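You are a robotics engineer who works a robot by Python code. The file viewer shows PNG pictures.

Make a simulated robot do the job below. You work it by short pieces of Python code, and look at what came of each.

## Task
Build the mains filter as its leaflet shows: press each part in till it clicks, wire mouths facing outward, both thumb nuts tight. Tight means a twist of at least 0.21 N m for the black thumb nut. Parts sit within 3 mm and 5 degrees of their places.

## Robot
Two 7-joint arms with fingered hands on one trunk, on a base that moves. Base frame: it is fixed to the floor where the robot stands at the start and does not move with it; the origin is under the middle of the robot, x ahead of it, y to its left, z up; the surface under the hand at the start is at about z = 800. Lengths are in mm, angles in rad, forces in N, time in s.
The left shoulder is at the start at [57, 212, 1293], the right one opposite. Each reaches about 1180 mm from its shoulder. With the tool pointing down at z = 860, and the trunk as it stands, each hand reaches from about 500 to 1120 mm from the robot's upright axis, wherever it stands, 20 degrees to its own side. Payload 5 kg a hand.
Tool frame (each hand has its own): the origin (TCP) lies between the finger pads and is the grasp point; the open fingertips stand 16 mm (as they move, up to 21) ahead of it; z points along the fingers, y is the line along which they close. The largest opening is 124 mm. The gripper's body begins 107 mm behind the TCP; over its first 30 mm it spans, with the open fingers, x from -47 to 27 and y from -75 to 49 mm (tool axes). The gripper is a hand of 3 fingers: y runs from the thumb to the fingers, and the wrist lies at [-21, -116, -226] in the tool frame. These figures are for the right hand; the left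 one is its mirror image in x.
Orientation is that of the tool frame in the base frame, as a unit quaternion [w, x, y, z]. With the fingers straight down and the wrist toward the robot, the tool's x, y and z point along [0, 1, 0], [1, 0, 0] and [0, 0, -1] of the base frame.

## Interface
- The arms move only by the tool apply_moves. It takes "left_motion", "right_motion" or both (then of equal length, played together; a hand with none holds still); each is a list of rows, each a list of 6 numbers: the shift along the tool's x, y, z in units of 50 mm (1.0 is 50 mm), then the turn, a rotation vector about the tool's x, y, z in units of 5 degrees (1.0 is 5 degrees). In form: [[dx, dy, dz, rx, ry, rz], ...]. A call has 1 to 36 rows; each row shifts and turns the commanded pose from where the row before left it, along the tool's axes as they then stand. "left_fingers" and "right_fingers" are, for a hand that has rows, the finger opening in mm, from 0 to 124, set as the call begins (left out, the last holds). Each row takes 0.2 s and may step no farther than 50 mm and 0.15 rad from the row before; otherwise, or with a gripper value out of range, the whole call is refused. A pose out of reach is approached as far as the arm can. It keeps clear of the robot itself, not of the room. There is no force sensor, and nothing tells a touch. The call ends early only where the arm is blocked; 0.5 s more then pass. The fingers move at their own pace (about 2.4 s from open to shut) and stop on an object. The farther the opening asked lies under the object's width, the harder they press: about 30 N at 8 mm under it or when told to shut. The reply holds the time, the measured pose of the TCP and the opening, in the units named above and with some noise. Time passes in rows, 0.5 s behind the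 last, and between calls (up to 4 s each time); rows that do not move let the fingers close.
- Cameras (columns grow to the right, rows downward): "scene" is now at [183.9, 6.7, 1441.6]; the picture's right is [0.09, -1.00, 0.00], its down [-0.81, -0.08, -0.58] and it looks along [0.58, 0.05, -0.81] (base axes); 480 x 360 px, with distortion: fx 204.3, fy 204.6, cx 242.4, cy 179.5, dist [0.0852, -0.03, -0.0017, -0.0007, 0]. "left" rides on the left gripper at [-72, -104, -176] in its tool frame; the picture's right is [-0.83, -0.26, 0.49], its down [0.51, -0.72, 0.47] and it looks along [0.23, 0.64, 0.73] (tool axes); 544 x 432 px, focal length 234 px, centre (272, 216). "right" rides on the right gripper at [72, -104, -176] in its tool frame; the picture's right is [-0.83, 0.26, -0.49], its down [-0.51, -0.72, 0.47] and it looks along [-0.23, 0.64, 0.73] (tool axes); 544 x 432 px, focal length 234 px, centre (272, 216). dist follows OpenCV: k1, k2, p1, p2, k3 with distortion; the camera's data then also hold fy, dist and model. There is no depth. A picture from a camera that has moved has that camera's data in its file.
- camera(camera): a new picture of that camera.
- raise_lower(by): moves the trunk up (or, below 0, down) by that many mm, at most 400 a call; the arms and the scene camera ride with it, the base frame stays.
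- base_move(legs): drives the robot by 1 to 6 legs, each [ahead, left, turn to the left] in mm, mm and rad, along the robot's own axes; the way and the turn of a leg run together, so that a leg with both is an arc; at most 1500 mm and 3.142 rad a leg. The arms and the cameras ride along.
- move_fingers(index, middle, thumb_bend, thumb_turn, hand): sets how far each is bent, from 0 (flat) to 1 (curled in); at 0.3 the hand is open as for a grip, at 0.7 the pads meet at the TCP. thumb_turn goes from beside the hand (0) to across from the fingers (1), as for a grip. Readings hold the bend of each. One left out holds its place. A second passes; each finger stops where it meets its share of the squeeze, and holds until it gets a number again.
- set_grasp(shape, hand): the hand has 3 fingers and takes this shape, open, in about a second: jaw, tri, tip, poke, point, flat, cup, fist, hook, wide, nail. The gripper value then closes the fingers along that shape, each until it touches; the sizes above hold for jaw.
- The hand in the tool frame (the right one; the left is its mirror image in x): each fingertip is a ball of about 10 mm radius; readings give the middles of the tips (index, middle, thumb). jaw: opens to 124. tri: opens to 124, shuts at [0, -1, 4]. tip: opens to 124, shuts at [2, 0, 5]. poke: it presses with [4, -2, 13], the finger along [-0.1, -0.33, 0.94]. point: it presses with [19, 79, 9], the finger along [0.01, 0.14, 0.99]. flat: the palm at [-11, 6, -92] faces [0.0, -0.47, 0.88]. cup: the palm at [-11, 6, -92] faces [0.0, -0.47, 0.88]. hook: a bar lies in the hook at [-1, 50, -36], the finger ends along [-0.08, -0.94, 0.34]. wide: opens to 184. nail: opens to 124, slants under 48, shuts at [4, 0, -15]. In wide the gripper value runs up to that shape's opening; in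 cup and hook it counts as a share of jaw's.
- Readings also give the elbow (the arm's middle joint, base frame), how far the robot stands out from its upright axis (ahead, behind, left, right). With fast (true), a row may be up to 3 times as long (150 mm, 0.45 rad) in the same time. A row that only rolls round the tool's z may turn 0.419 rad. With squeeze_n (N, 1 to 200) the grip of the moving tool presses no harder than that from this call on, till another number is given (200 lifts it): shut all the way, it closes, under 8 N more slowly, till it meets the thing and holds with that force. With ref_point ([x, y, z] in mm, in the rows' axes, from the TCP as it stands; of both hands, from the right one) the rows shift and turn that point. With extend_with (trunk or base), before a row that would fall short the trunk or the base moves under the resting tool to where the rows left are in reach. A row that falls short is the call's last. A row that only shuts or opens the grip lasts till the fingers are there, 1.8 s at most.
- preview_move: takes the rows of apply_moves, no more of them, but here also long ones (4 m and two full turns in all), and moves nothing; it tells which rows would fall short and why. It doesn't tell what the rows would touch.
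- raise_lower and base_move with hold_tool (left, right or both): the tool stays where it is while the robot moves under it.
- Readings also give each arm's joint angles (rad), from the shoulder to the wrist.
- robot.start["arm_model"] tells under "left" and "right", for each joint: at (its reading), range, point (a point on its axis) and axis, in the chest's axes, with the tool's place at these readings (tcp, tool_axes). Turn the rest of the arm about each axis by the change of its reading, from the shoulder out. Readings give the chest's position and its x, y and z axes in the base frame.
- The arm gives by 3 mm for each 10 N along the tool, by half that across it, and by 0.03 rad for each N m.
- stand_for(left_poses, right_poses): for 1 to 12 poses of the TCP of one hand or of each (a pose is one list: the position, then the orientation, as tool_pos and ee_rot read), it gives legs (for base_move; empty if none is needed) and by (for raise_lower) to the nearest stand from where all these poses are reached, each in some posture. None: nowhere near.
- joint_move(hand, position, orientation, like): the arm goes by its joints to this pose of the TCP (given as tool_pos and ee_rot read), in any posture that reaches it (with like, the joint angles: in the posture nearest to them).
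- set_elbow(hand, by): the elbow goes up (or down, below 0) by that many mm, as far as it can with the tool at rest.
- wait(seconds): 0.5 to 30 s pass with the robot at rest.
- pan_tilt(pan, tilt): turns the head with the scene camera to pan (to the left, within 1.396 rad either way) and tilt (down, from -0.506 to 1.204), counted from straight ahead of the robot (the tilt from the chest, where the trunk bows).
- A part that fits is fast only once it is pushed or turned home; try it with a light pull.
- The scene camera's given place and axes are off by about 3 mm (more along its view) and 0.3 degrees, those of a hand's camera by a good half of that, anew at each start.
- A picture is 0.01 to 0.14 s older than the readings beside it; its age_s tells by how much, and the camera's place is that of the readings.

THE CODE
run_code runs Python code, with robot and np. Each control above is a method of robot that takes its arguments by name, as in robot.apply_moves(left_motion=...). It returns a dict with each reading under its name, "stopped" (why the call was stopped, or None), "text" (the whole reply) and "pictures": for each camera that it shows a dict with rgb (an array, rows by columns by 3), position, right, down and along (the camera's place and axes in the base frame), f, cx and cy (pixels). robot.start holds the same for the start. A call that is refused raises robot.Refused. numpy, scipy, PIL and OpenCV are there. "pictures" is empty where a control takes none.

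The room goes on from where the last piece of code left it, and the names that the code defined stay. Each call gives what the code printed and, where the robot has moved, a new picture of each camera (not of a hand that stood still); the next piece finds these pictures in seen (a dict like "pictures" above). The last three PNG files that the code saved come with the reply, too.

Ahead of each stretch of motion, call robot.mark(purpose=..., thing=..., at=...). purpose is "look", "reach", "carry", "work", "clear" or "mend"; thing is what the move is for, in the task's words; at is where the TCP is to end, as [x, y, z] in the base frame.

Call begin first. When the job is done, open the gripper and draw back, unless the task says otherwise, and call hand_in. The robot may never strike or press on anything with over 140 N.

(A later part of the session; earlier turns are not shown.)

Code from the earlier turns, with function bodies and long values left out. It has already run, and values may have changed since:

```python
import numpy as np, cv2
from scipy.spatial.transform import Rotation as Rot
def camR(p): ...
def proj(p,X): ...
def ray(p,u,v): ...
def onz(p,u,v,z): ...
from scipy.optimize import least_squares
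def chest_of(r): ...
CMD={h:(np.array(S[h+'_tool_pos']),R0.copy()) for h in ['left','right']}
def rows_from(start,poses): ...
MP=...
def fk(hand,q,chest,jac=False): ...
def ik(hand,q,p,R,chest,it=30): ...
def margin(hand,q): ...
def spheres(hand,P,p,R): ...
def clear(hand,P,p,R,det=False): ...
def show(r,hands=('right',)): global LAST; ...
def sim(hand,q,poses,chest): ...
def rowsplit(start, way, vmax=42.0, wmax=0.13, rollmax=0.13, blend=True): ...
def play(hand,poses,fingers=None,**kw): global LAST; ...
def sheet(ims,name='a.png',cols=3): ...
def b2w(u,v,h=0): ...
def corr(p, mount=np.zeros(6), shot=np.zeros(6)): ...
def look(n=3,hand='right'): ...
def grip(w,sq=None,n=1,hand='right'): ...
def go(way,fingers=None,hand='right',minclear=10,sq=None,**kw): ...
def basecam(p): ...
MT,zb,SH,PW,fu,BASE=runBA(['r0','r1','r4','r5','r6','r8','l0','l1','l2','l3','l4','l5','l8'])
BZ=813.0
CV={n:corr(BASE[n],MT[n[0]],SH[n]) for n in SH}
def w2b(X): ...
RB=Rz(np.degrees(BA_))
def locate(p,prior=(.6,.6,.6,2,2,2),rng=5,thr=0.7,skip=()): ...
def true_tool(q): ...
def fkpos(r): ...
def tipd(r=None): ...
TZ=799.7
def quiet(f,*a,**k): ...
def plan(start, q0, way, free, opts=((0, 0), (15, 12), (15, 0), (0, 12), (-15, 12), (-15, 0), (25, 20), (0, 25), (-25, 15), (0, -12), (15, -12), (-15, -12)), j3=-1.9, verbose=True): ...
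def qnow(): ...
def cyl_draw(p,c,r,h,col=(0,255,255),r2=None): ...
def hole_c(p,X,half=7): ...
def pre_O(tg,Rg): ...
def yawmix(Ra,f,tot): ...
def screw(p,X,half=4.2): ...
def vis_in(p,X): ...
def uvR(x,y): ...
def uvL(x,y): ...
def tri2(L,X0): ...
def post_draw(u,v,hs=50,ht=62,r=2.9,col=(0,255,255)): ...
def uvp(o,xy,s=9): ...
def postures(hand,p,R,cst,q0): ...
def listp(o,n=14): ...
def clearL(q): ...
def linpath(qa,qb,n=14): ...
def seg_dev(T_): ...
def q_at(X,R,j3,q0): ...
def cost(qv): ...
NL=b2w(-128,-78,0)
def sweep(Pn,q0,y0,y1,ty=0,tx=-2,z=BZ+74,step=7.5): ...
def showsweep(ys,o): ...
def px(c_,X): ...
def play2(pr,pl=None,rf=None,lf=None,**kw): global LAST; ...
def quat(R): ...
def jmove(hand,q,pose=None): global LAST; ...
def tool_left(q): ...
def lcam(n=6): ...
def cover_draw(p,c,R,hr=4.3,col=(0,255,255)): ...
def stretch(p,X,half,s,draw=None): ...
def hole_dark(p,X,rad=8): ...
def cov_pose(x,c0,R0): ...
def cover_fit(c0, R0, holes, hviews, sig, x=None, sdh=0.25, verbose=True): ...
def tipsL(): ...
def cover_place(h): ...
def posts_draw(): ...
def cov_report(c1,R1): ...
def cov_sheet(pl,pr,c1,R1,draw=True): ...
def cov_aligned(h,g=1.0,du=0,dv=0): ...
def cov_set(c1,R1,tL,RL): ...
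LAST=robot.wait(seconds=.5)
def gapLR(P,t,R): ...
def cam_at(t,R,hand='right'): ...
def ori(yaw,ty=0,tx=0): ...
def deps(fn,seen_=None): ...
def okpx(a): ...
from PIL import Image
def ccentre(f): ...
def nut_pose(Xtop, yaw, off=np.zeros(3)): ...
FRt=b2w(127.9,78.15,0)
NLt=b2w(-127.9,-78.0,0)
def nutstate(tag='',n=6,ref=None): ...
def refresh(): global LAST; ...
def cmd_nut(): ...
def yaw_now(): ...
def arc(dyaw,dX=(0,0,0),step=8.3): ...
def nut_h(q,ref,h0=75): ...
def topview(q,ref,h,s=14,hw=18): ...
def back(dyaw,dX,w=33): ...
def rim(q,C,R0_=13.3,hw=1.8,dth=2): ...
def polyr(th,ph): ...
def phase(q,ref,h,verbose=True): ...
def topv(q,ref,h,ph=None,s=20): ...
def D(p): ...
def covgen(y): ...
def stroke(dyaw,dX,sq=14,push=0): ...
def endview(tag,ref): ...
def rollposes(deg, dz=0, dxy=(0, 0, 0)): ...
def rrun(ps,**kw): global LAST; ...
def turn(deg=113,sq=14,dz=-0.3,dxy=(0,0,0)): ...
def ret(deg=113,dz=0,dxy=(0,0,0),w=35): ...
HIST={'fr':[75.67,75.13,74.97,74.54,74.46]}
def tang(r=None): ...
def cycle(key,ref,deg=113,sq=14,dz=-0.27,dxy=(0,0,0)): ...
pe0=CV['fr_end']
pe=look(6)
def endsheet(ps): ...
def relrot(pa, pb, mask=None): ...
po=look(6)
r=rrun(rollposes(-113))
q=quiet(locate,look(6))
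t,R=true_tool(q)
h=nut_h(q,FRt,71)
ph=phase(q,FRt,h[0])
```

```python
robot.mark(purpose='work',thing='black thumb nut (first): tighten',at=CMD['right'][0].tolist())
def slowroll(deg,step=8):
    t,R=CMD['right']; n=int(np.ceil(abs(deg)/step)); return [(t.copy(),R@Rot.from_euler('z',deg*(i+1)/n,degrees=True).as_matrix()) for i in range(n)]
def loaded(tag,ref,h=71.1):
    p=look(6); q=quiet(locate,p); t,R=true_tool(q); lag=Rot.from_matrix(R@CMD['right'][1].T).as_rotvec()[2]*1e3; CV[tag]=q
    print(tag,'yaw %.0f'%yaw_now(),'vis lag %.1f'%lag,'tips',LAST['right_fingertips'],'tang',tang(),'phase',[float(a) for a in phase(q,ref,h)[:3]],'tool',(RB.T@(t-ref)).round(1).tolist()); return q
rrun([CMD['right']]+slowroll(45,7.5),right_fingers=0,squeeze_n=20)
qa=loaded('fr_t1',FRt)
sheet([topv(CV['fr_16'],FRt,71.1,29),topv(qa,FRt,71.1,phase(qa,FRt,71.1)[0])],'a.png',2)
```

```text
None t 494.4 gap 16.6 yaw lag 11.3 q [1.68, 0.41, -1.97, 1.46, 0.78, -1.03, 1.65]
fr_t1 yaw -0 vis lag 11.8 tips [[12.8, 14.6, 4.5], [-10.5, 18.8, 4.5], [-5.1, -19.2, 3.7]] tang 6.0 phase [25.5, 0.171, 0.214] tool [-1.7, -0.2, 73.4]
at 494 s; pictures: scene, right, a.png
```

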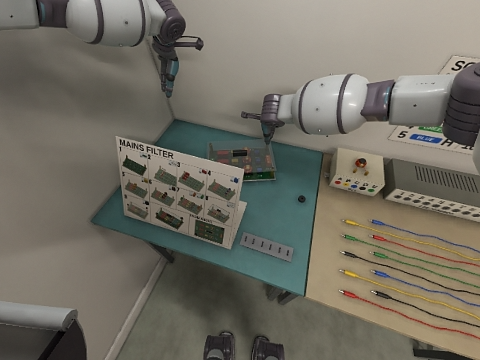

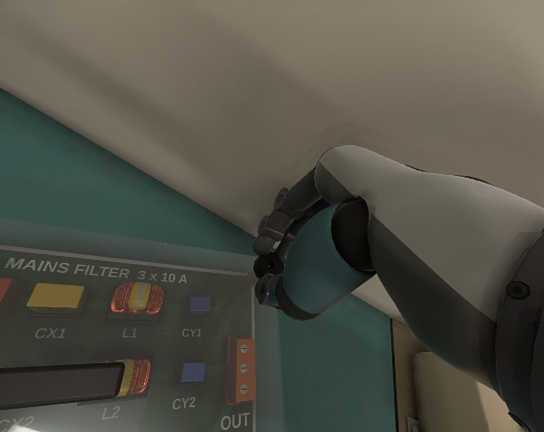

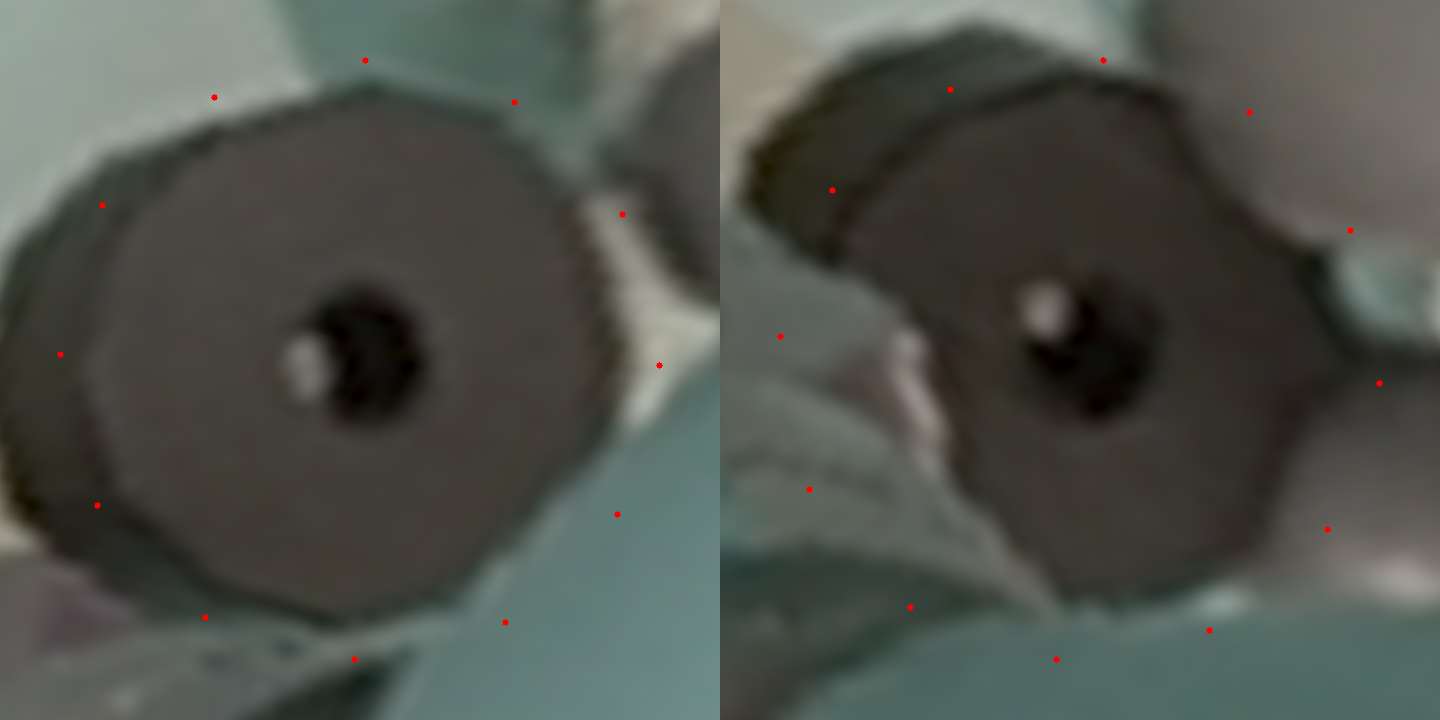

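```python
for k in ('fr_a','fr_b','fr_c','fr_d','fr_e','fr_f','fr_12','fr_13','fr_14','fr_15','fr_16'):
    t,R=true_tool(CV[k]); print(k,round(Rot.from_matrix(R@CV[k]['cmd'][1].T).as_rotvec()[2]*1e3,1),end='; ')
print()
r=play('right',slowroll(15,5))
qb=loaded('fr_t2',FRt)
sheet([topv(qa,FRt,71.1,25.5),topv(qb,FRt,71.1,phase(qb,FRt,71.1)[0])],'a.png',2)
```

```text
fr_a -1.4; fr_b -0.6; fr_c -2.1; fr_d 2.9; fr_e -0.8; fr_f 2.2; fr_12 3.0; fr_13 7.5; fr_14 3.9; fr_15 6.3; fr_16 1.9; 
fr_t2 yaw -15 vis lag 15.6 tips [[12.7, 17.3, 3.8], [-12.6, 17.1, 5.1], [-3.6, -19.7, 2.9]] tang 3.4 phase [21.0, 0.147, 0.236] tool [-0.9, -1.0, 73.4]
at 495 s; pictures: scene, right, a.png
```

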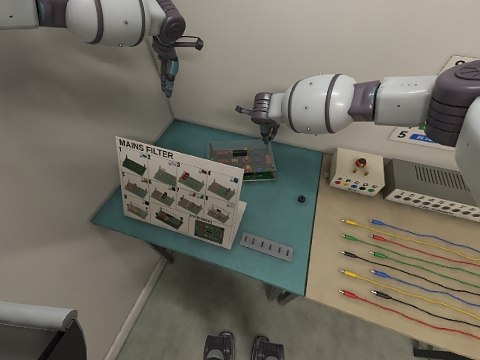

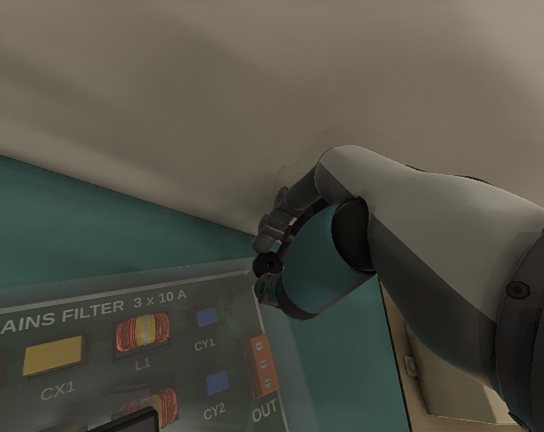

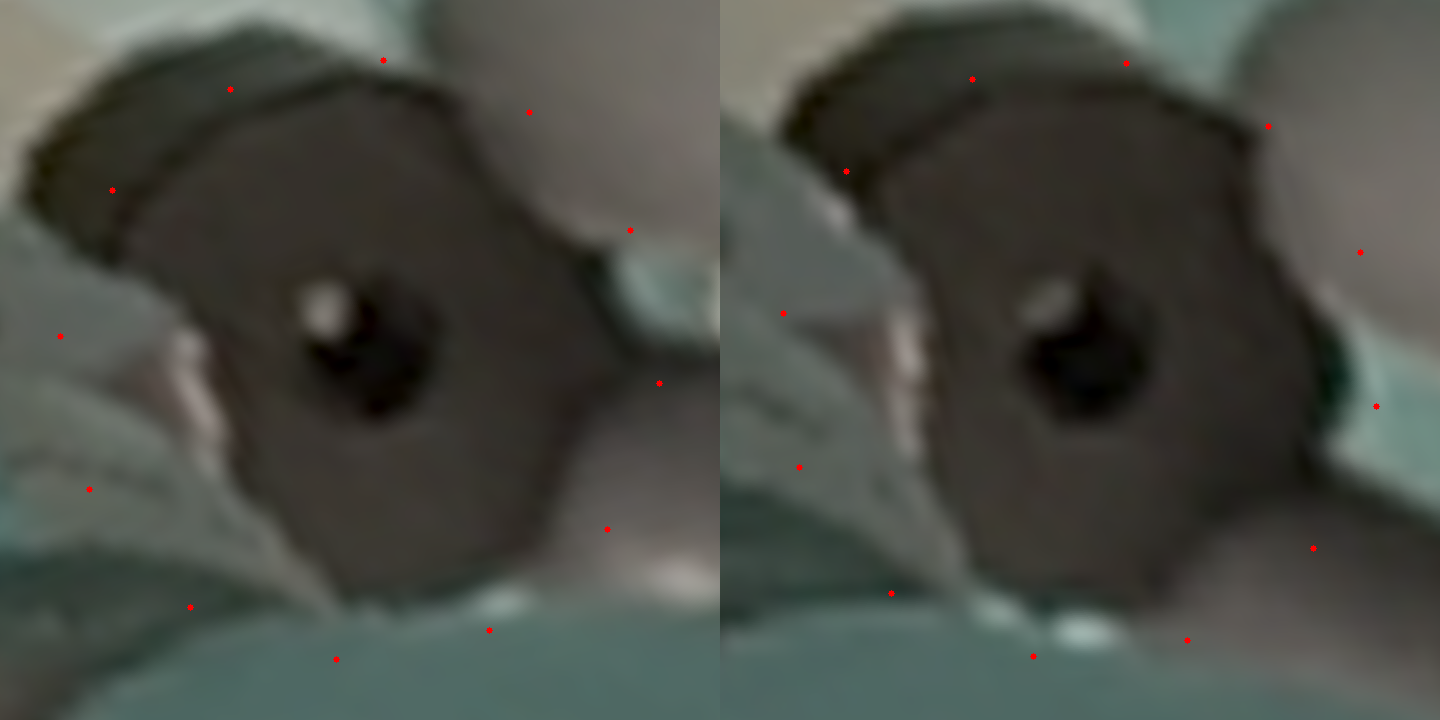

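```python
robot.mark(purpose='clear',thing='black thumb nut (first)',at=CMD['right'][0].tolist())
r=grip(42); qc=loaded('fr_t3',FRt); relrot(qc,qb)
cst=chest_of(LAST); N2=np.array([740.1,-256.4,TZ]); p0,Rc=CMD['right']
for yw in (30,45,60,75,90,105,120):
    Rg=ori(yw,0,-1); tg=N2+[0,0,16.2]
    way=[(p0+[0,0,28],Rc),(np.array([880,-150,925.]),ori((yw-15)/2,0,-1)),(tg+[20,20,70],Rg),(tg+[0,0,17],Rg)]
    print('yaw',yw); w,q=plan(CMD['right'],qnow(),way,{1:1,2:.5})
    Rp=ori(212,0,-1); hp=NLt+[0,0,92]
    way2=[(tg+[0,0,25],Rg),(np.array([770,-200,935.]),ori(yw+(212-yw)*.25,0,-1)),(np.array([790,-70,950.]),ori(yw+(212-yw)*.55,0,-1)),(np.array([760,60,940.]),ori(yw+(212-yw)*.85,0,-1)),(hp+[5,-8,10],Rp),(hp,Rp)]
    w2,q2_=plan((tg,Rg),q,way2,{1:1,2:1,3:.5})
```

```text
fr_t3 yaw -15 vis lag 2.9 tips [[12.1, 30.7, 3.8], [-12.2, 30.6, 4.8], [0.3, -33.0, 3.4]] tang -0.6 phase [20.5, 0.105, 0.234] tool [-0.9, -0.6, 73.4]
n 257 shift [-0.09, -0.22, -0.39] rot mrad [2.1, 2.5, 13.4] sd [0.24, 0.8, 0.13] med px 0.2
yaw 30
lean (0, 0) clear 66 margin 0.40 maxstep 0.13 min|j6| 0.78 [1.65, 0.95, -2.17, 2.08, 0.3, -0.78, 1.49] ok True
lean (-15, -12) clear 67 margin 0.06 maxstep 0.13 min|j6| 0.02 [1.83, -0.34, -2.49, 0.83, -0.47, 1.56, 0.45] ok True
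yaw 45
lean (0, 0) clear 52 margin 0.34 maxstep 0.10 min|j6| 0.55 [1.69, 0.98, -2.2, 2.04, 0.4, -0.55, 1.2] ok True
lean (-15, -12) clear 66 margin -0.02 maxstep 0.13 min|j6| 0.05 [1.86, -0.38, -2.58, 0.83, -0.37, 1.54, 0.41] ok True
yaw 60
lean (0, 12) clear 42 margin 0.39 maxstep 0.19 min|j6| 0.40 [1.64, 1.01, -2.11, 1.98, 0.77, -0.4, 0.61] ok True
lean (0, 25) clear 66 margin 0.10 maxstep 0.24 min|j6| 0.38 [1.65, -0.2, -2.0, 0.83, 2.16, -1.72, -2.51] ok True
yaw 75
lean (15, 12) clear 36 margin 0.55 maxstep 0.26 min|j6| 0.38 [1.58, 1.01, -2.02, 1.9, 1.38, -0.38, -0.21] ok True
lean (0, 0) clear 67 margin 0.22 maxstep 0.28 min|j6| 0.38 [1.59, -0.18, -1.86, 0.84, 2.02, -1.78, -2.48] ok True
yaw 90
lean (0, 12) clear 36 margin 0.47 maxstep 0.22 min|j6| 0.47 [1.6, 0.97, -2.02, 1.82, 1.86, -0.47, -0.85] ok True
lean (0, 0) clear 67 margin 0.22 maxstep 0.14 min|j6| 0.47 [1.6, -0.18, -1.87, 0.83, 2.03, -1.78, -2.48] ok True
yaw 105
lean (0, 12) clear 34 margin 0.50 maxstep 0.21 min|j6| 0.61 [1.53, 0.94, -1.91, 1.74, 2.02, -0.68, -1.21] ok True
lean (0, 0) clear 67 margin 0.22 maxstep 0.11 min|j6| 0.68 [1.59, -0.18, -1.86, 0.83, 2.02, -1.78, -2.48] ok True
yaw 120
lean (0, 12) clear 32 margin 0.50 maxstep 0.21 min|j6| 0.64 [1.51, 0.89, -1.86, 1.67, 2.09, -0.88, -1.46] ok True
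lean (0, 0) clear 67 margin 0.22 maxstep 0.11 min|j6| 0.88 [1.59, -0.18, -1.86, 0.83, 2.01, -1.78, -2.48] ok True
at 497 s; pictures: scene, right
```

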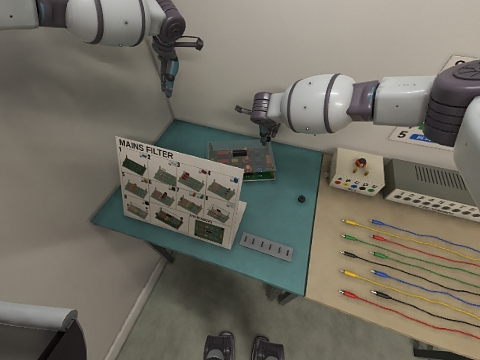

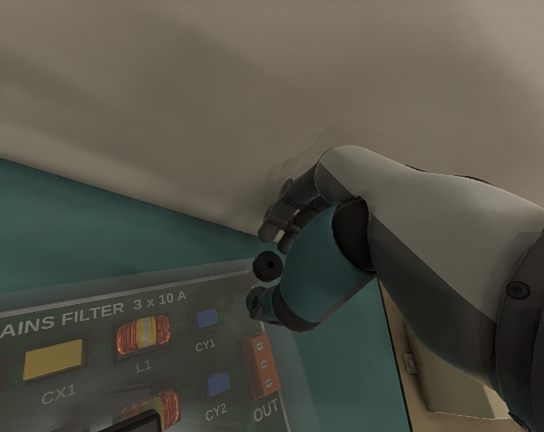

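```python
yw=92; Rg=ori(yw,0,-1); tg2=N2+[0,0,16.1]-np.array([0.2,1.3,0])-Rg@np.array([0.2,0.2,0])
way=[(p0+[0,0,28],Rc),(np.array([880,-150,925.]),ori(32,0,-1)),(tg2+[22,22,70],ori(yw-6,0,-1)),(tg2+[0,0,36],Rg),(tg2+[0,0,17],Rg)]
w,q=plan(CMD['right'],qnow(),way,{1:1,2:.5},opts=((0,0),(0,12),(0,20),(10,12),(10,20),(-10,12)))
ps=rowsplit(CMD['right'],w); print(len(ps)); 
for a,b in ps: print(a.round(),end=' ')
robot.mark(purpose='reach',thing='black thumb nut (second)',at=tg2.tolist())
r=go(w,minclear=15)
p=look(6); ql=locate(p); tt,RR=true_tool(ql); X=N2+[0,0,15]; Y=onz(ql,*hole_c(ql,X),TZ+15); print(Y,'in tool',RR.T@(Y-tt),'off',tt-CMD['right'][0])
sheet([stretch(ql,Y-[0,0,5],45,9,cyl_draw(ql,Y-[0,0,10],13.5,10,r2=3.15))],'a.png',1)
```

```text
lean (10, 12) clear 36 margin 0.57 maxstep 0.23 min|j6| 0.54 [1.52, 0.99, -1.91, 1.81, 1.84, -0.54, -0.89] ok True
18
[958. -64. 907.] [948. -75. 914.] [937. -87. 916.] [926. -99. 918.] [ 915. -112.  919.] [ 904. -124.  921.] [ 893. -136.  923.] [ 882. -148.  925.] [ 867. -160.  921.] [ 851. -171.  915.] [ 835. -183.  910.] [ 819. -194.  905.] [ 804. -206.  900.] [ 788. -217.  894.] [ 772. -229.  889.] [ 756. -242.  877.] [ 740. -258.  851.] [ 740. -258.  833.] clear min 20 at row 0/18 sphere 16; joint margin 0.57; end q [1.52, 0.99, -1.91, 1.81, 1.84, -0.54, -0.89] elbow [ 572. -710. 1274.]
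t=501.1 stopped=None
 right pos [742.7, -256.3, 835.1] gap 44.3 shape tri tips [[12.1, 30.7, 3.8], [-12.2, 30.6, 4.8], [-0.4, -31.6, 3.2]]
   q [1.506, 0.988, -1.88, 1.812, 1.831, -0.565, -0.88] elbow [572.3, -711.1, 1269.7]
   err ([2.59, 1.59, 2.3], [-0.08, 0.09, 0.41]) clear 101 chest [158.2, -192.9, 1363.5]
few labels ['CX3']
[ 738.5 -259.7  814.7] in tool [ 2.4 -2.3 18.6] off [0.8 0.3 0.5]
at 501 s; pictures: scene, right, a.png
```

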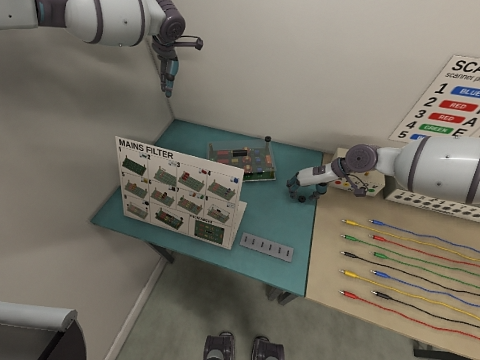

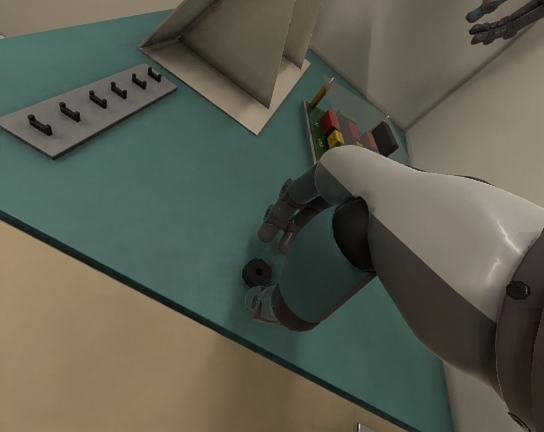

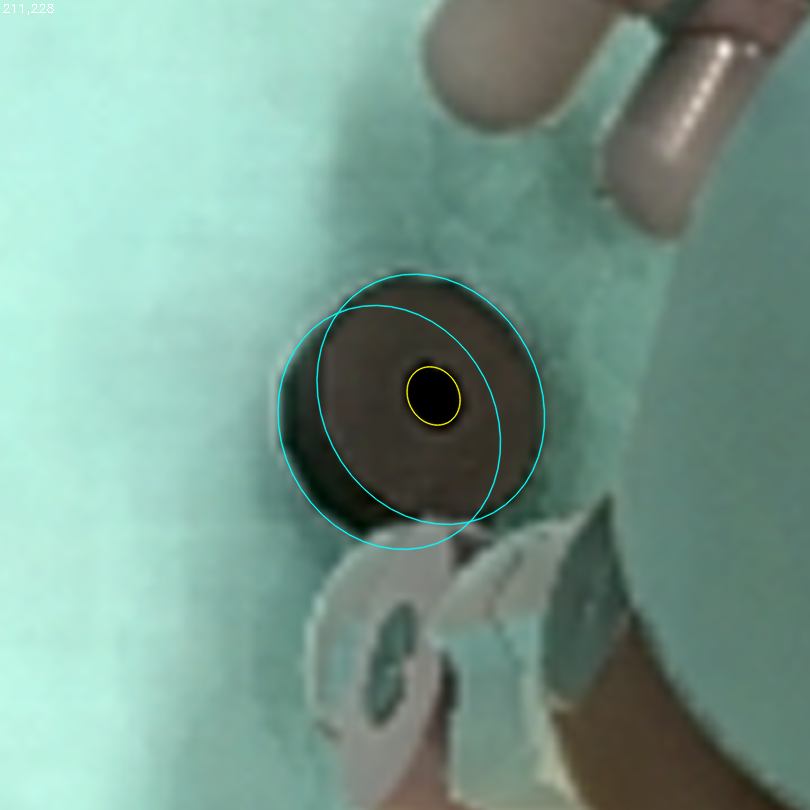

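```python
def zest(): return (LAST['right_tool_pos'][2]-0.2+fkpos(LAST)[2]-0.6)/2
def nut_in_tool(p,zt):
    qv=corr(basecam(p),MT['r']); t,R=true_tool(qv); qv['position']=qv['position']+[0,0,zt-t[2]]; t=t+[0,0,zt-t[2]]
    X0=t+R@[0,0,zt-TZ-15]; uv=hole_c(qv,X0); Y=onz(qv,*uv,TZ+15); return qv,t,R,Y,uv
print(zest(),fkpos(LAST),CMD['right'][0])
qv,t,R,Y,uv=nut_in_tool(p,zest()); e=Y-t; e[2]=0; e-=R@np.array([0.1,0.2,0]); print(e)
cur=CMD['right'][0]; tg=cur+0.6*e; tg[2]=815.7
r=play('right',[(tg+[0,0,9],Rg),(tg+[0,0,3],Rg),(tg,Rg)]); show(r,('right',))
p2=look(6); qv,t,R,Y,uv=nut_in_tool(p2,zest()); print('z',zest(),fkpos(LAST),'nut in tool',R.T@(Y-t),uv,'vertical in tool',(R.T@[0,0,-1]).round(4).tolist())
sheet([stretch(qv,Y-[0,0,5],45,9,cyl_draw(qv,Y-[0,0,10],13.5,10,r2=3.15))],'a.png',1)
```

```text
834.6581183243848 [ 741.8 -255.9  835. ] [ 740.1 -257.9  832.8]
[-1.8 -1.5 -0. ]
t=502.0 stopped=None
 right pos [739.3, -257.9, 819.2] gap 44.3 shape tri tips [[12.1, 30.7, 3.8], [-12.2, 30.6, 4.8], [-0.4, -31.6, 3.2]]
   q [1.478, 0.977, -1.876, 1.792, 1.827, -0.55, -0.895] elbow [572.1, -708.5, 1262.7]
z 819.1879344942124 [ 740.3 -256.5  820. ] nut in tool [-0.7  0.6  4.5] [269.4 265.8] vertical in tool [-0.002, -0.0169, 0.9999]
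at 502 s; pictures: scene, right, a.png
```

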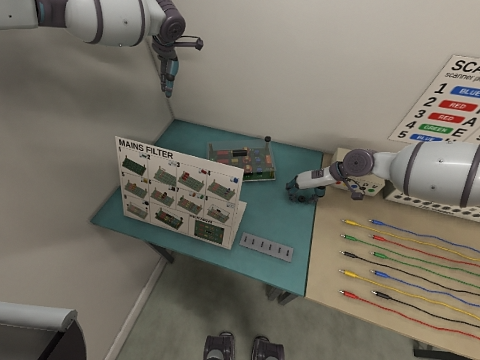

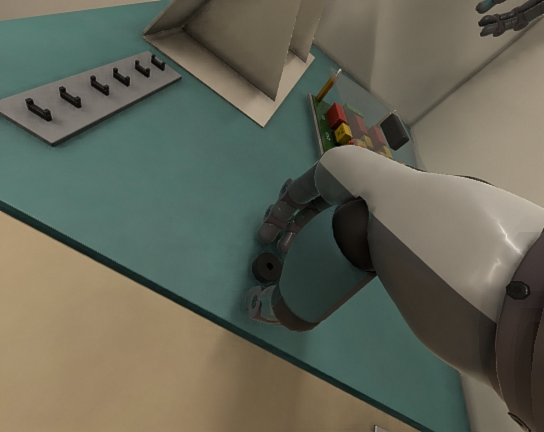

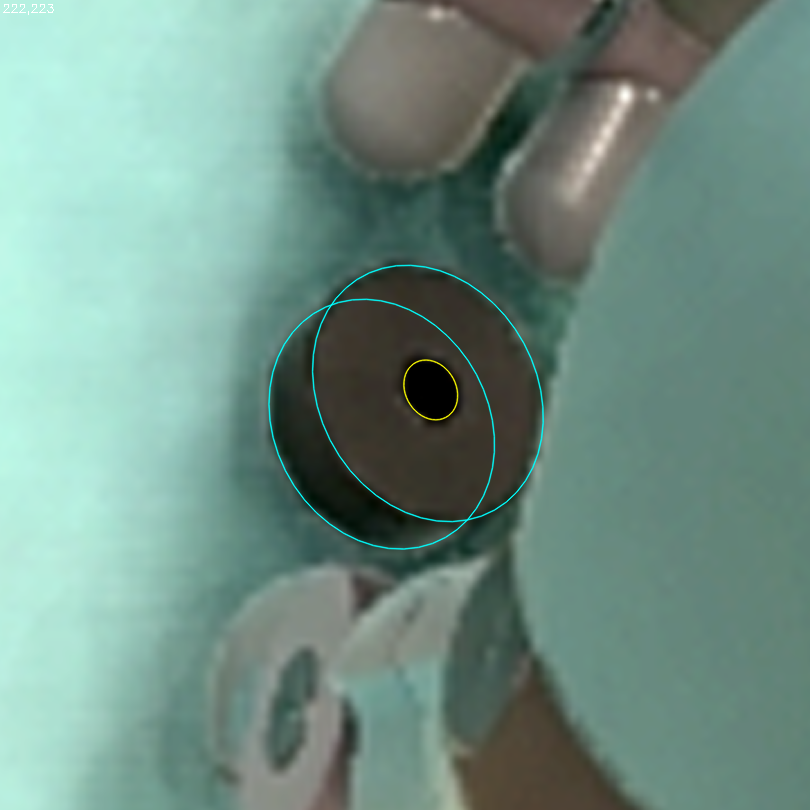

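```python
def track_pose(qa,pb,planes,prior=(3,3,3,8,8,8),mask=None,init=None):
    # pose of picture pb from picture qa (pose known), by warping through the table plane
    qb=corr(basecam(pb),MT['r']) if init is None else init
    H,W=432,544; vv,uu=np.mgrid[:H,:W]; M=camR(qb); d=np.stack([(uu-qb['cx'])/qb['f'],(vv-qb['cy'])/qb['f'],np.ones((H,W))],-1)@M
    s=(planes-qb['position'][2])/np.minimum(d[...,2],-1e-3); X=qb['position']+d*s[...,None]; uv=proj(qa,X.reshape(-1,3)).reshape(H,W,2).astype(np.float32)
    return cv2.remap(np.asarray(qa['rgb'],np.uint8),uv[...,0],uv[...,1],cv2.INTER_CUBIC),qb
wa,qb_=track_pose(CV['n1_grip'],p2,TZ)
Image.fromarray(np.hstack([wa,np.asarray(p2['rgb'],np.uint8)])).resize((2176//1,864),Image.BICUBIC).save('a.png')
print(proj(qv,N2+[0,0,15]),uv)
# where would the tool be, if the nut is where it was measured?
t_,R_=true_tool(qv); print('tool from nut',t_+(N2+[0,0,15]-Y),'cmd',CMD['right'][0],'reading',LAST['right_tool_pos'],fkpos(LAST),LAST['chest position'],LAST['chest axes'])
```

```text
[[269.8 264.7]] [269.4 265.8]
tool from nut [ 739.4 -257.1  819.2] cmd [ 739.  -258.8  815.7] reading [739.3, -257.9, 819.2] [ 740.3 -256.5  820. ] [157.5, -193.5, 1364.4] [[0.957, 0.2032, -0.2069], [-0.2077, 0.9782, 0.0], [0.2024, 0.043, 0.9784]]
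at 502 s; pictures: none, as the robot has not moved
```

```python
Image.fromarray(np.hstack([wa,np.asarray(p2['rgb'],np.uint8)])).resize((1632,648),Image.BICUBIC).save('b.png')
```

```text
at 502 s; pictures: b.png
```

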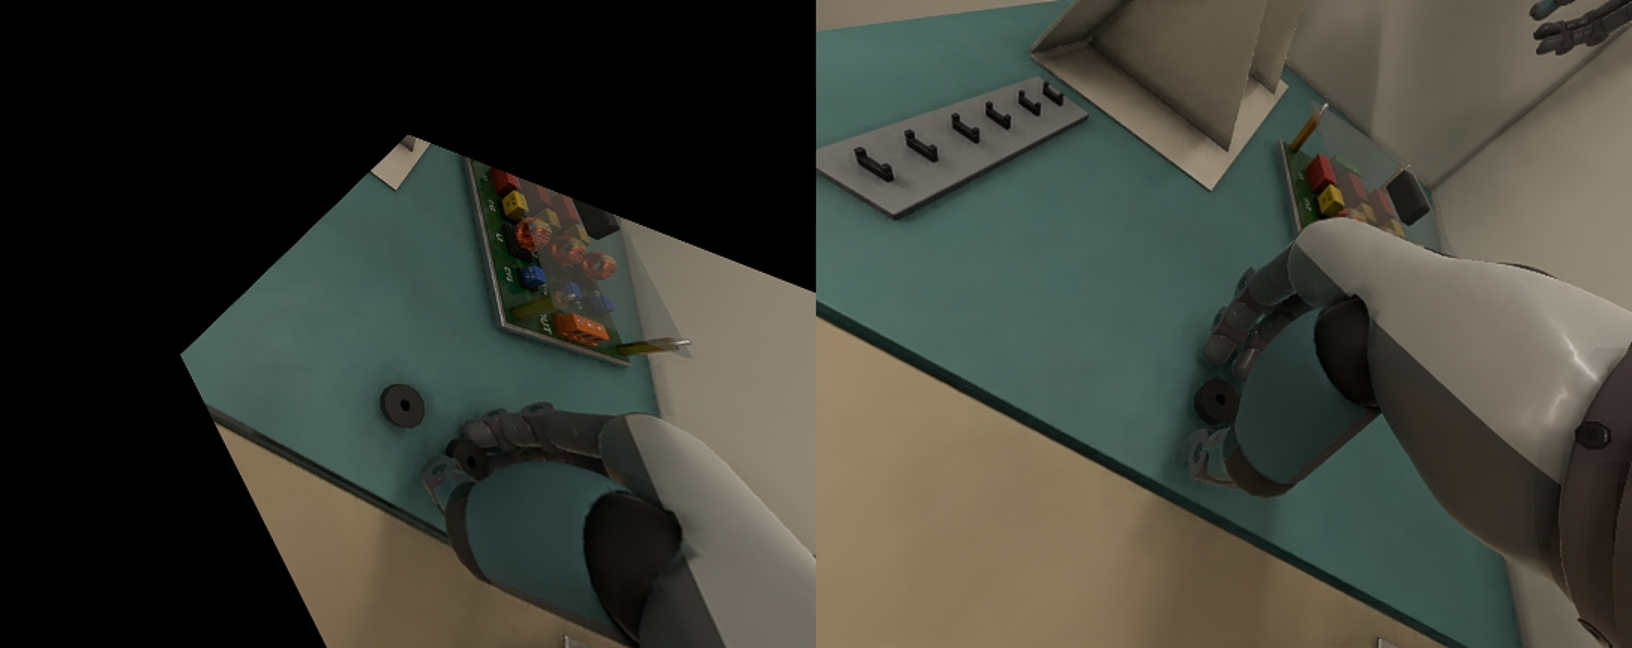

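```python
cur=CMD['right'][0]; tg=cur+[0.3,0.1,-2.0]
r=play('right',[((cur+tg)/2,Rg),(tg,Rg)]); show(r,('right',))
p3=look(6); qv,t,R,Y,uv=nut_in_tool(p3,zest()); print('z',zest(),fkpos(LAST),'nut in tool',R.T@(Y-t),uv,'tool from nut',t+(N2+[0,0,15]-Y))
relrot(p2,p3)
```

```text
t=502.6 stopped=None
 right pos [739.3, -256.9, 817.3] gap 44.3 shape tri tips [[12.1, 30.7, 3.8], [-12.2, 30.6, 4.8], [-0.4, -31.6, 3.2]]
   q [1.475, 0.977, -1.876, 1.791, 1.827, -0.55, -0.897] elbow [574.0, -708.1, 1259.8]
z 817.323184777531 [ 739.3 -257.1  818.1] nut in tool [-0.3 -0.1  2.6] [269.8 265.6] tool from nut [ 739.8 -256.4  817.3]
n 154 shift [0.03, 0.16, -1.09] rot mrad [0.1, 0.4, 0.3] sd [0.12, 0.23, 0.12] med px 0.09
at 503 s; pictures: scene
```

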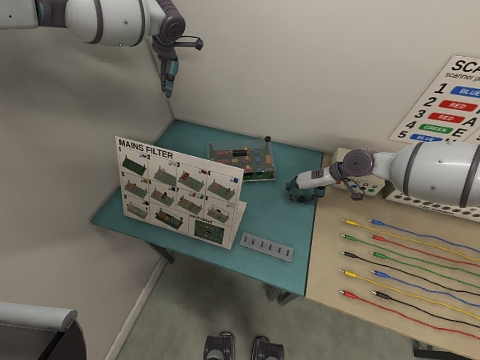

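```python
def nut_fit(p,t_guess):
    # nut top centre in the tool frame from its outline (size gives the distance)
    qv=corr(basecam(p),MT['r']); t,R=true_tool(qv); C=t+R@t_guess; uv=hole_c(qv,C); d=ray(qv,*uv); d=d/np.linalg.norm(d); s=np.linalg.norm(C-qv['position']); C=qv['position']+s*d
    view=np.degrees(np.arctan2(d[1],d[0])); ph=phase(qv,C-[0,0,15],15)[0]; out=[]
    for dz,c in ((0,view),(10,view+180)):
        th,r,st=rim(qv,C-[0,0,dz]); rel_=(th-c+180)%360-180; y=r-13.5*polyr(th,ph); m=(st>10)&(np.abs(y)<1)
        out.append([ (a,round(float(np.median(y[m&(np.abs(rel_-a)<12)])),2)) for a in range(-72,73,24) if (m&(np.abs(rel_-a)<12)).sum()>6])
    print('ph',ph,'guess',(R.T@(C-t)).round(2).tolist(),'\n  far',out[0],'\n  near',out[1])
for k in ('fr_d','fr_f','fr_10','fr_12'):
    q=CV[k]; t,R=true_tool(q); h=nut_h(q,FRt,74)[0]; pp_=dict(q); 
    # undo the correction: use the located pose directly
    C=FRt+[0,0,h]; d=C-q['position']; view=np.degrees(np.arctan2(d[1],d[0])); uv=hole_c(q,C); C=onz(q,*uv,C[2]); ph=phase(q,C-[0,0,15],15)[0]; out=[]
    for dz,c in ((0,view),(10,view+180)):
        th,r,st=rim(q,C-[0,0,dz]); rel_=(th-c+180)%360-180; y=r-13.5*polyr(th,ph); m=(st>10)&(np.abs(y)<1)
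        out.append([ (a,round(float(np.median(y[m&(np.abs(rel_-a)<12)])),2)) for a in range(-72,73,24) if (m&(np.abs(rel_-a)<12)).sum()>6])
    print(k,out)
nut_fit(p3,np.array([-0.3,-0.1,2.6])); nut_fit(p2,np.array([-0.7,.6,4.5]))
ims=[stretch(qv,NL+[0,0,50],20,14,posts_draw()),stretch(qv,b2w(-128,78,55),20,14,posts_draw())]
q_=dict(qv); q_['position']=qv['position']+(N2+[0,0,15]-Y)
ims=[stretch(q_,NL+[0,0,40],20,14,posts_draw()),stretch(q_,b2w(-128,78,55),20,14,posts_draw())]
wa,_=track_pose(CV['n1_grip'],p3,TZ+.5,init=q_); w_=dict(q_); w_['rgb']=wa
for uvx in ((263,124),(215,322)):
    X_=onz(q_,*uvx,TZ); ims+=[stretch(q_,X_,20,14,[(X_[None],(255,0,255))]),stretch(w_,X_,20,14,[(X_[None],(255,0,255))])]
sheet(ims,'a.png',2)
```

```text
fr_d [[(-24, -0.03), (0, 0.09), (48, 0.49), (72, 0.64)], [(-72, 0.31), (-48, 0.21), (-24, 0.06), (0, 0.09), (24, -0.24), (48, -0.77), (72, -0.64)]]
fr_f [[(-72, -0.12), (-24, -0.11), (48, 0.64), (72, 0.55)], [(-72, 0.25), (-48, 0.22), (-24, 0.04), (0, 0.18), (24, 0.04), (48, -0.68), (72, -0.46)]]
fr_10 [[(-24, -0.44), (0, 0.03), (48, 0.65), (72, 0.48)], [(-72, 0.37), (-48, 0.22), (-24, 0.25), (0, 0.19), (24, -0.01), (48, -0.28), (72, -0.36)]]
fr_12 [[(-72, -0.36), (-48, -0.87), (-24, -0.01), (0, -0.13), (24, 0.06), (48, 0.34), (72, 0.38)], [(-72, 0.3), (-48, 0.3), (-24, 0.41), (0, 0.23), (24, 0.11), (48, -0.76), (72, -0.49)]]
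ph 7.5 guess [-0.3, -0.09, 2.6] 
  far [(-72, 0.1), (-48, -0.5), (-24, 0.61), (72, 0.49)] 
  near [(-72, 0.15), (-48, 0.37), (-24, 0.37), (0, 0.03), (24, 0.11), (48, 0.15)]
ph 7.0 guess [-0.74, 0.57, 4.5] 
  far [(-72, 0.61), (-48, 0.06), (48, 0.44), (72, 0.56)] 
  near [(-72, 0.34), (-48, 0.31), (-24, 0.31), (0, 0.16), (24, 0.23), (48, 0.29)]
at 503 s; pictures: a.png
```

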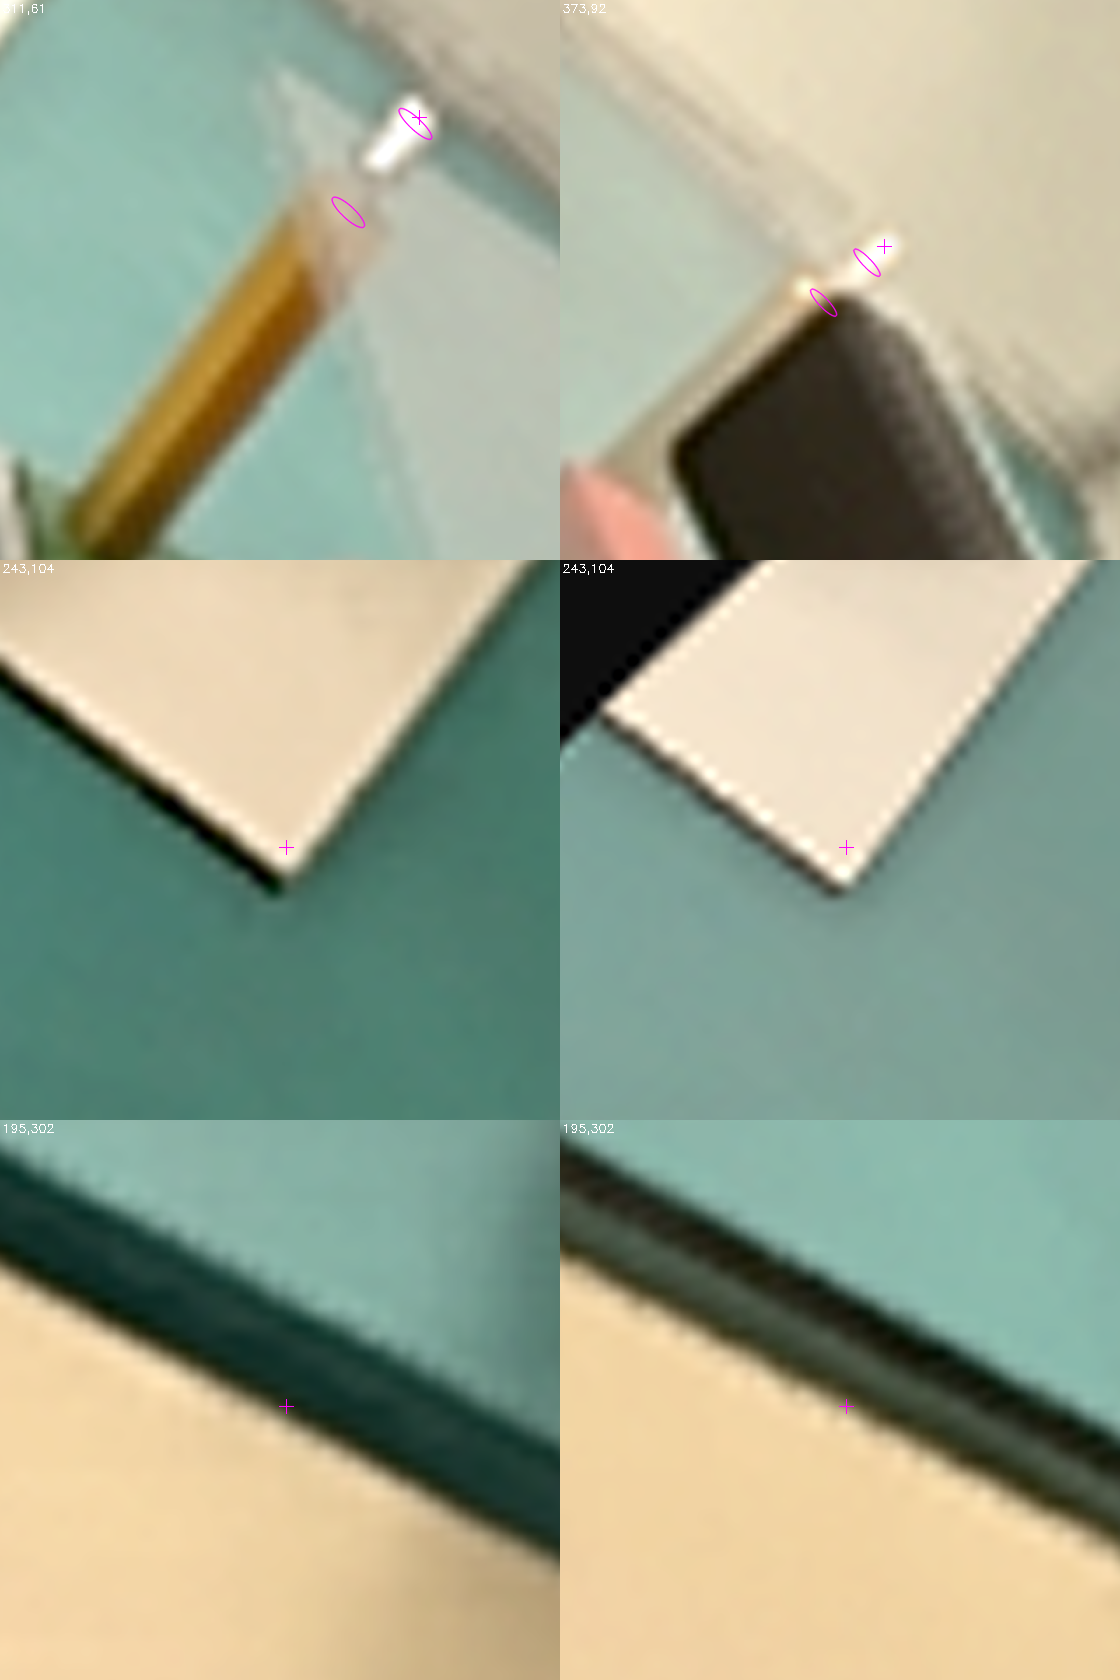

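```python
r=play('right',[(CMD['right'][0]+[0,0,-1.1],Rg),(CMD['right'][0]+[0,0,-1.1],Rg)],fingers=0,squeeze_n=12)
d=[tipd()]
if d[-1]>42: r=grip(None); d.append(tipd())
print(d); show(r,('right',))
p4=look(8); dx=relrot(p3,p4); print('zest',zest(),fkpos(LAST))
z4=(zest()+817.3+dx[2]*1.1)/2
qv,t,R,Y,uv=nut_in_tool(p4,z4); print('z',z4,'nut in tool',R.T@(Y-t),uv,'vertical',(R.T@[0,0,-1]).round(4).tolist())
sheet([stretch(qv,Y-[0,0,5],45,9,cyl_draw(qv,Y-[0,0,10],13.5,10,r2=3.15))],'a.png',1)
```

```text
[np.float64(50.43817998302477), np.float64(40.90403403088747)]
t=504.2 stopped=None
 right pos [739.9, -257.5, 817.1] gap 17.2 shape tri tips [[12.7, 16.0, 4.7], [-13.1, 16.5, 5.2], [-0.5, -22.7, 3.6]]
   q [1.477, 0.976, -1.878, 1.791, 1.824, -0.55, -0.894] elbow [572.1, -709.8, 1260.6]
n 146 shift [0.31, -0.6, -0.27] rot mrad [-3.1, -0.6, 0.2] sd [0.09, 0.17, 0.09] med px 0.08
zest 817.2195466219264 [ 739.6 -257.2  818.1]
z 817.1137704726029 nut in tool [-0.3  0.9  2.4] [270.2 264.6] vertical [-0.0016, -0.0167, 0.9999]
at 504 s; pictures: scene, right, a.png
```

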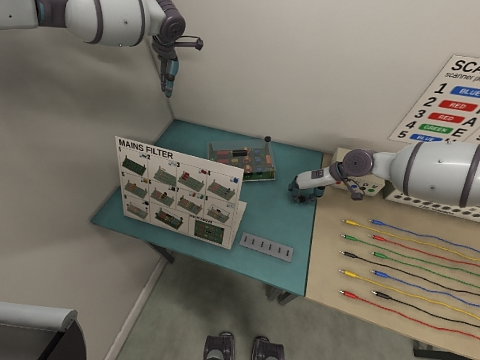

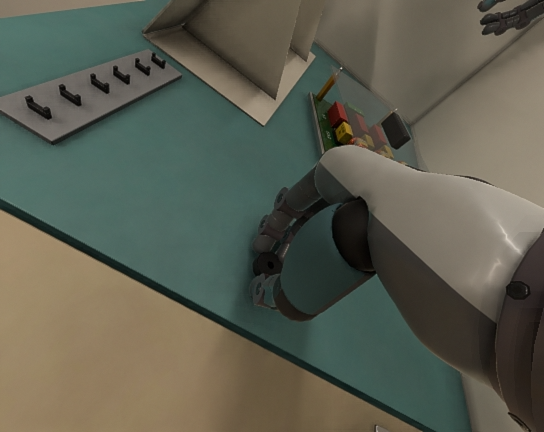

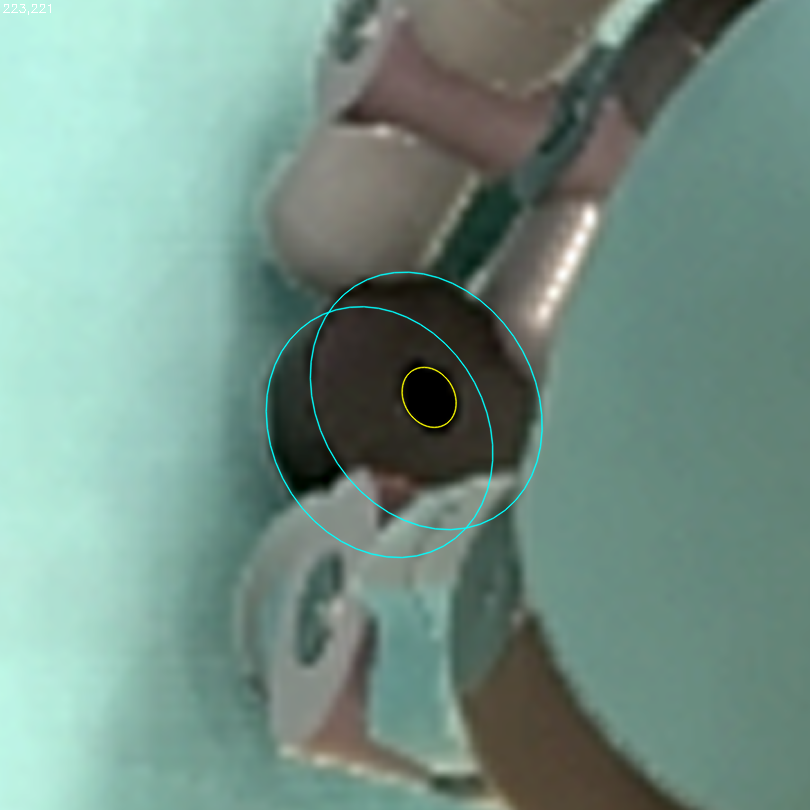

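```python
qv,t,R,Y,uv=nut_in_tool(p4,816.75); NT=R.T@(Y-t); NA=R.T@np.array([0,0,-1.]); uvN0=uv; print(NT); CV['n2_grip']=qv
p0=CMD['right'][0]; cst=chest_of(LAST); Y0=215
hov=nut_pose(NLt+[0,0,64.8+15+10],Y0,RB@np.array([-2,0.5,0.5])); Rp=hov[1]
def yw_(f): return ori(92+(Y0-92)*f,0,-1)
way=[(p0+[0,0,30],Rg),(np.array([752,-215,905.]),yw_(.16)),(np.array([770,-110,935.]),yw_(.45)),(np.array([752,30,935.]),yw_(.8)),(hov[0]+[3,-10,12],Rp),hov]
ps=[(p0+[0,0,10],Rg)]+rowsplit((p0+[0,0,10],Rg),way,vmax=40); o=sim('right',qnow(),ps,cst); print(len(ps),[(round(a[0][0]),a[0][1]) for a in o],min(a[1] for a in o),o[-1][2].round(2).tolist())
print([w2b(a).round().tolist() for a,b in ps])
tL,RLm,PL=fk('left',LAST['left_joint angles'],cst); CL,rL=spheres('left',PL,tL,RLm); CL=np.vstack([CL,tL]); rL=np.r_[rL,45]
q=o[-1][2]
for y in range(220,84,-8):
    X=NLt+[0,0,73]; q,ok=ik('right',q,X,ori(y),cst); t_,R_,P=fk('right',q,cst); C,r_=spheres('right',P,X,ori(y))
    print(y,ok,q.round(2).tolist(),np.round(clear('right',P,X,ori(y),True)),'margin %.2f'%margin('right',q),'left gap %.0f'%((np.linalg.norm(C[:,None]-CL[None],axis=2)-r_[:,None]-rL[None]).min()))
```

```text
[-0.2  0.6  2.1]
20 [(88, 8), (109, 8), (132, 8), (154, 8), (157, 8), (141, 8), (127, 8), (114, 8), (102, 8), (95, 8), (94, 8), (94, 8), (90, 12), (87, 12), (83, 12), (79, 12), (74, 12), (69, 12), (65, 12), (68, 12)] 0.18883498604590732 [1.57, -0.18, -1.83, 0.83, 1.96, -1.82, -2.52]
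[[233.0, -198.0, 10.0], [233.0, -197.0, 30.0], [220.0, -187.0, 53.0], [206.0, -177.0, 76.0], [192.0, -167.0, 94.0], [173.0, -155.0, 100.0], [155.0, -144.0, 106.0], [136.0, -133.0, 112.0], [118.0, -122.0, 118.0], [98.0, -113.0, 122.0], [75.0, -107.0, 122.0], [52.0, -101.0, 122.0], [29.0, -96.0, 122.0], [6.0, -90.0, 122.0], [-17.0, -84.0, 122.0], [-40.0, -80.0, 120.0], [-65.0, -80.0, 114.0], [-90.0, -79.0, 109.0], [-115.0, -79.0, 104.0], [-126.0, -78.0, 91.0]]
220 True [1.56, -0.2, -1.86, 0.82, 1.91, -1.8, -2.59] [62.  6.] margin 0.20 left gap 63
212 True [1.55, -0.18, -1.83, 0.82, 1.95, -1.77, -2.48] [67.  6.] margin 0.22 left gap 63
204 True [1.54, -0.15, -1.8, 0.83, 1.98, -1.73, -2.37] [72.  6.] margin 0.25 left gap 66
196 True [1.54, -0.12, -1.78, 0.85, 2.01, -1.68, -2.25] [73. 12.] margin 0.28 left gap 69
188 True [1.53, -0.09, -1.76, 0.89, 2.04, -1.62, -2.13] [73. 12.] margin 0.31 left gap 67
180 True [1.53, -0.05, -1.74, 0.93, 2.06, -1.55, -2.01] [74. 12.] margin 0.35 left gap 69
172 True [1.52, -0.01, -1.73, 0.98, 2.07, -1.47, -1.89] [75. 12.] margin 0.39 left gap 75
164 True [1.52, 0.03, -1.72, 1.04, 2.08, -1.39, -1.76] [76. 12.] margin 0.44 left gap 83
156 True [1.52, 0.08, -1.71, 1.09, 2.08, -1.3, -1.64] [77. 12.] margin 0.48 left gap 93
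148 True [1.52, 0.12, -1.71, 1.15, 2.07, -1.2, -1.51] [79. 12.] margin 0.52 left gap 105
140 True [1.52, 0.15, -1.72, 1.22, 2.05, -1.1, -1.38] [81. 12.] margin 0.56 left gap 118
132 True [1.53, 0.19, -1.74, 1.28, 2.02, -0.99, -1.23] [84. 12.] margin 0.59 left gap 132
124 True [1.54, 0.22, -1.76, 1.34, 1.98, -0.89, -1.07] [76. 13.] margin 0.62 left gap 146
116 True [1.57, 0.24, -1.8, 1.4, 1.92, -0.78, -0.9] [58. 13.] margin 0.65 left gap 160
108 True [1.6, 0.26, -1.86, 1.45, 1.85, -0.67, -0.69] [41. 13.] margin 0.66 left gap 174
100 True [1.65, 0.26, -1.93, 1.51, 1.75, -0.56, -0.44] [25. 13.] margin 0.63 left gap 188
92 True [1.71, 0.25, -2.03, 1.56, 1.59, -0.46, -0.13] [ 9. 13.] margin 0.54 left gap 201
at 504 s; pictures: none, as the robot has not moved
```

```python
print(MP['right'][3].round(2).tolist())
Y0=228
hov=nut_pose(NLt+[0,0,64.8+15+10],Y0,RB@np.array([-2,0.5,0.5])); Rp=hov[1]
way=[(p0+[0,0,30],Rg),(np.array([752,-215,900.]),yw_(.16)),(np.array([768,-110,925.]),yw_(.45)),(np.array([752,30,925.]),yw_(.8)),(hov[0]+[3,-10,10],Rp),hov]
ps=[(p0+[0,0,10],Rg)]+rowsplit((p0+[0,0,10],Rg),way,vmax=40); o=sim('right',qnow(),ps,cst); print(len(ps),min(a[0][0] for a in o),min(a[1] for a in o),o[-1][2].round(2).tolist())
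C,r_=spheres('right',fk('right',o[-1][2],cst)[2],*hov); print('left gap',(np.linalg.norm(C[:,None]-CL[None],axis=2)-r_[:,None]-rL[None]).min())
pv=robot.preview_move(right_motion=rows_from(CMD['right'],ps+[(hov[0]-[0,0,20],Rp)]))['text']; print(pv[:300])
assert 'every row is in reach' in pv and min(a[1] for a in o)>.12
robot.mark(purpose='carry',thing='black thumb nut (second) to the near-left post',at=(hov[0]-[0,0,14]).tolist())
r=play('right',ps); show(r,('right',))
qh2,t,R,Xb=nutstate('hover',8,NLt); Xn=t+R@NT
sheet([stretch(qh2,Xn-[0,0,20],55,8,cyl_draw(qh2,Xn-[0,0,10],13.5,10,r2=3.15)+posts_draw()),stretch(qh2,Xn-[0,0,20],55,8)],'a.png',2)
```

```text
[[-1.15, 2.97], [-0.4, 2.57], [-2.57, 2.57], [0.03, 2.51], [-2.86, 2.86], [-2.01, 2.01], [-3.0, 3.0]]
22 66.95779133580992 0.1464373830082506 [1.59, -0.21, -1.87, 0.84, 1.88, -1.86, -2.7]
left gap 62.59662700894236
every row is in reach
right fingertips at the last pose, as now bent (base frame): [[717.0, 100.0, 883.0], [698.0, 118.0, 883.0], [734.0, 138.0, 884.0]]
t=509.1 stopped=None
 right pos [718.4, 121.6, 906.6] gap 16.4 shape tri tips [[11.3, 16.0, 5.5], [-12.4, 17.2, 5.0], [0.5, -22.2, 4.4]]
   q [1.548, -0.206, -1.77, 0.843, 1.789, -1.913, -2.686] elbow [630.2, -175.9, 1248.8]
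locate right 8 labels, shot [-1.3  3.2  0.6 -1.5  0.9  3.9] rms px 0.11
hover cmd h 91.3 vis-cmd [-3.99, 0.16, 2.26] fk-cmd [-2.43, -1.16, 4.12] 
   rigid nut top [-1.99, -0.35, 91.57] bottom [-1.99, -0.43, 76.57] hole px [-0.26, 0.37] tips [[11.3, 16.0, 5.5], [-12.4, 17.2, 5.0], [0.5, -22.2, 4.4]] t 509.1
at 509 s; pictures: scene, right, a.png
```

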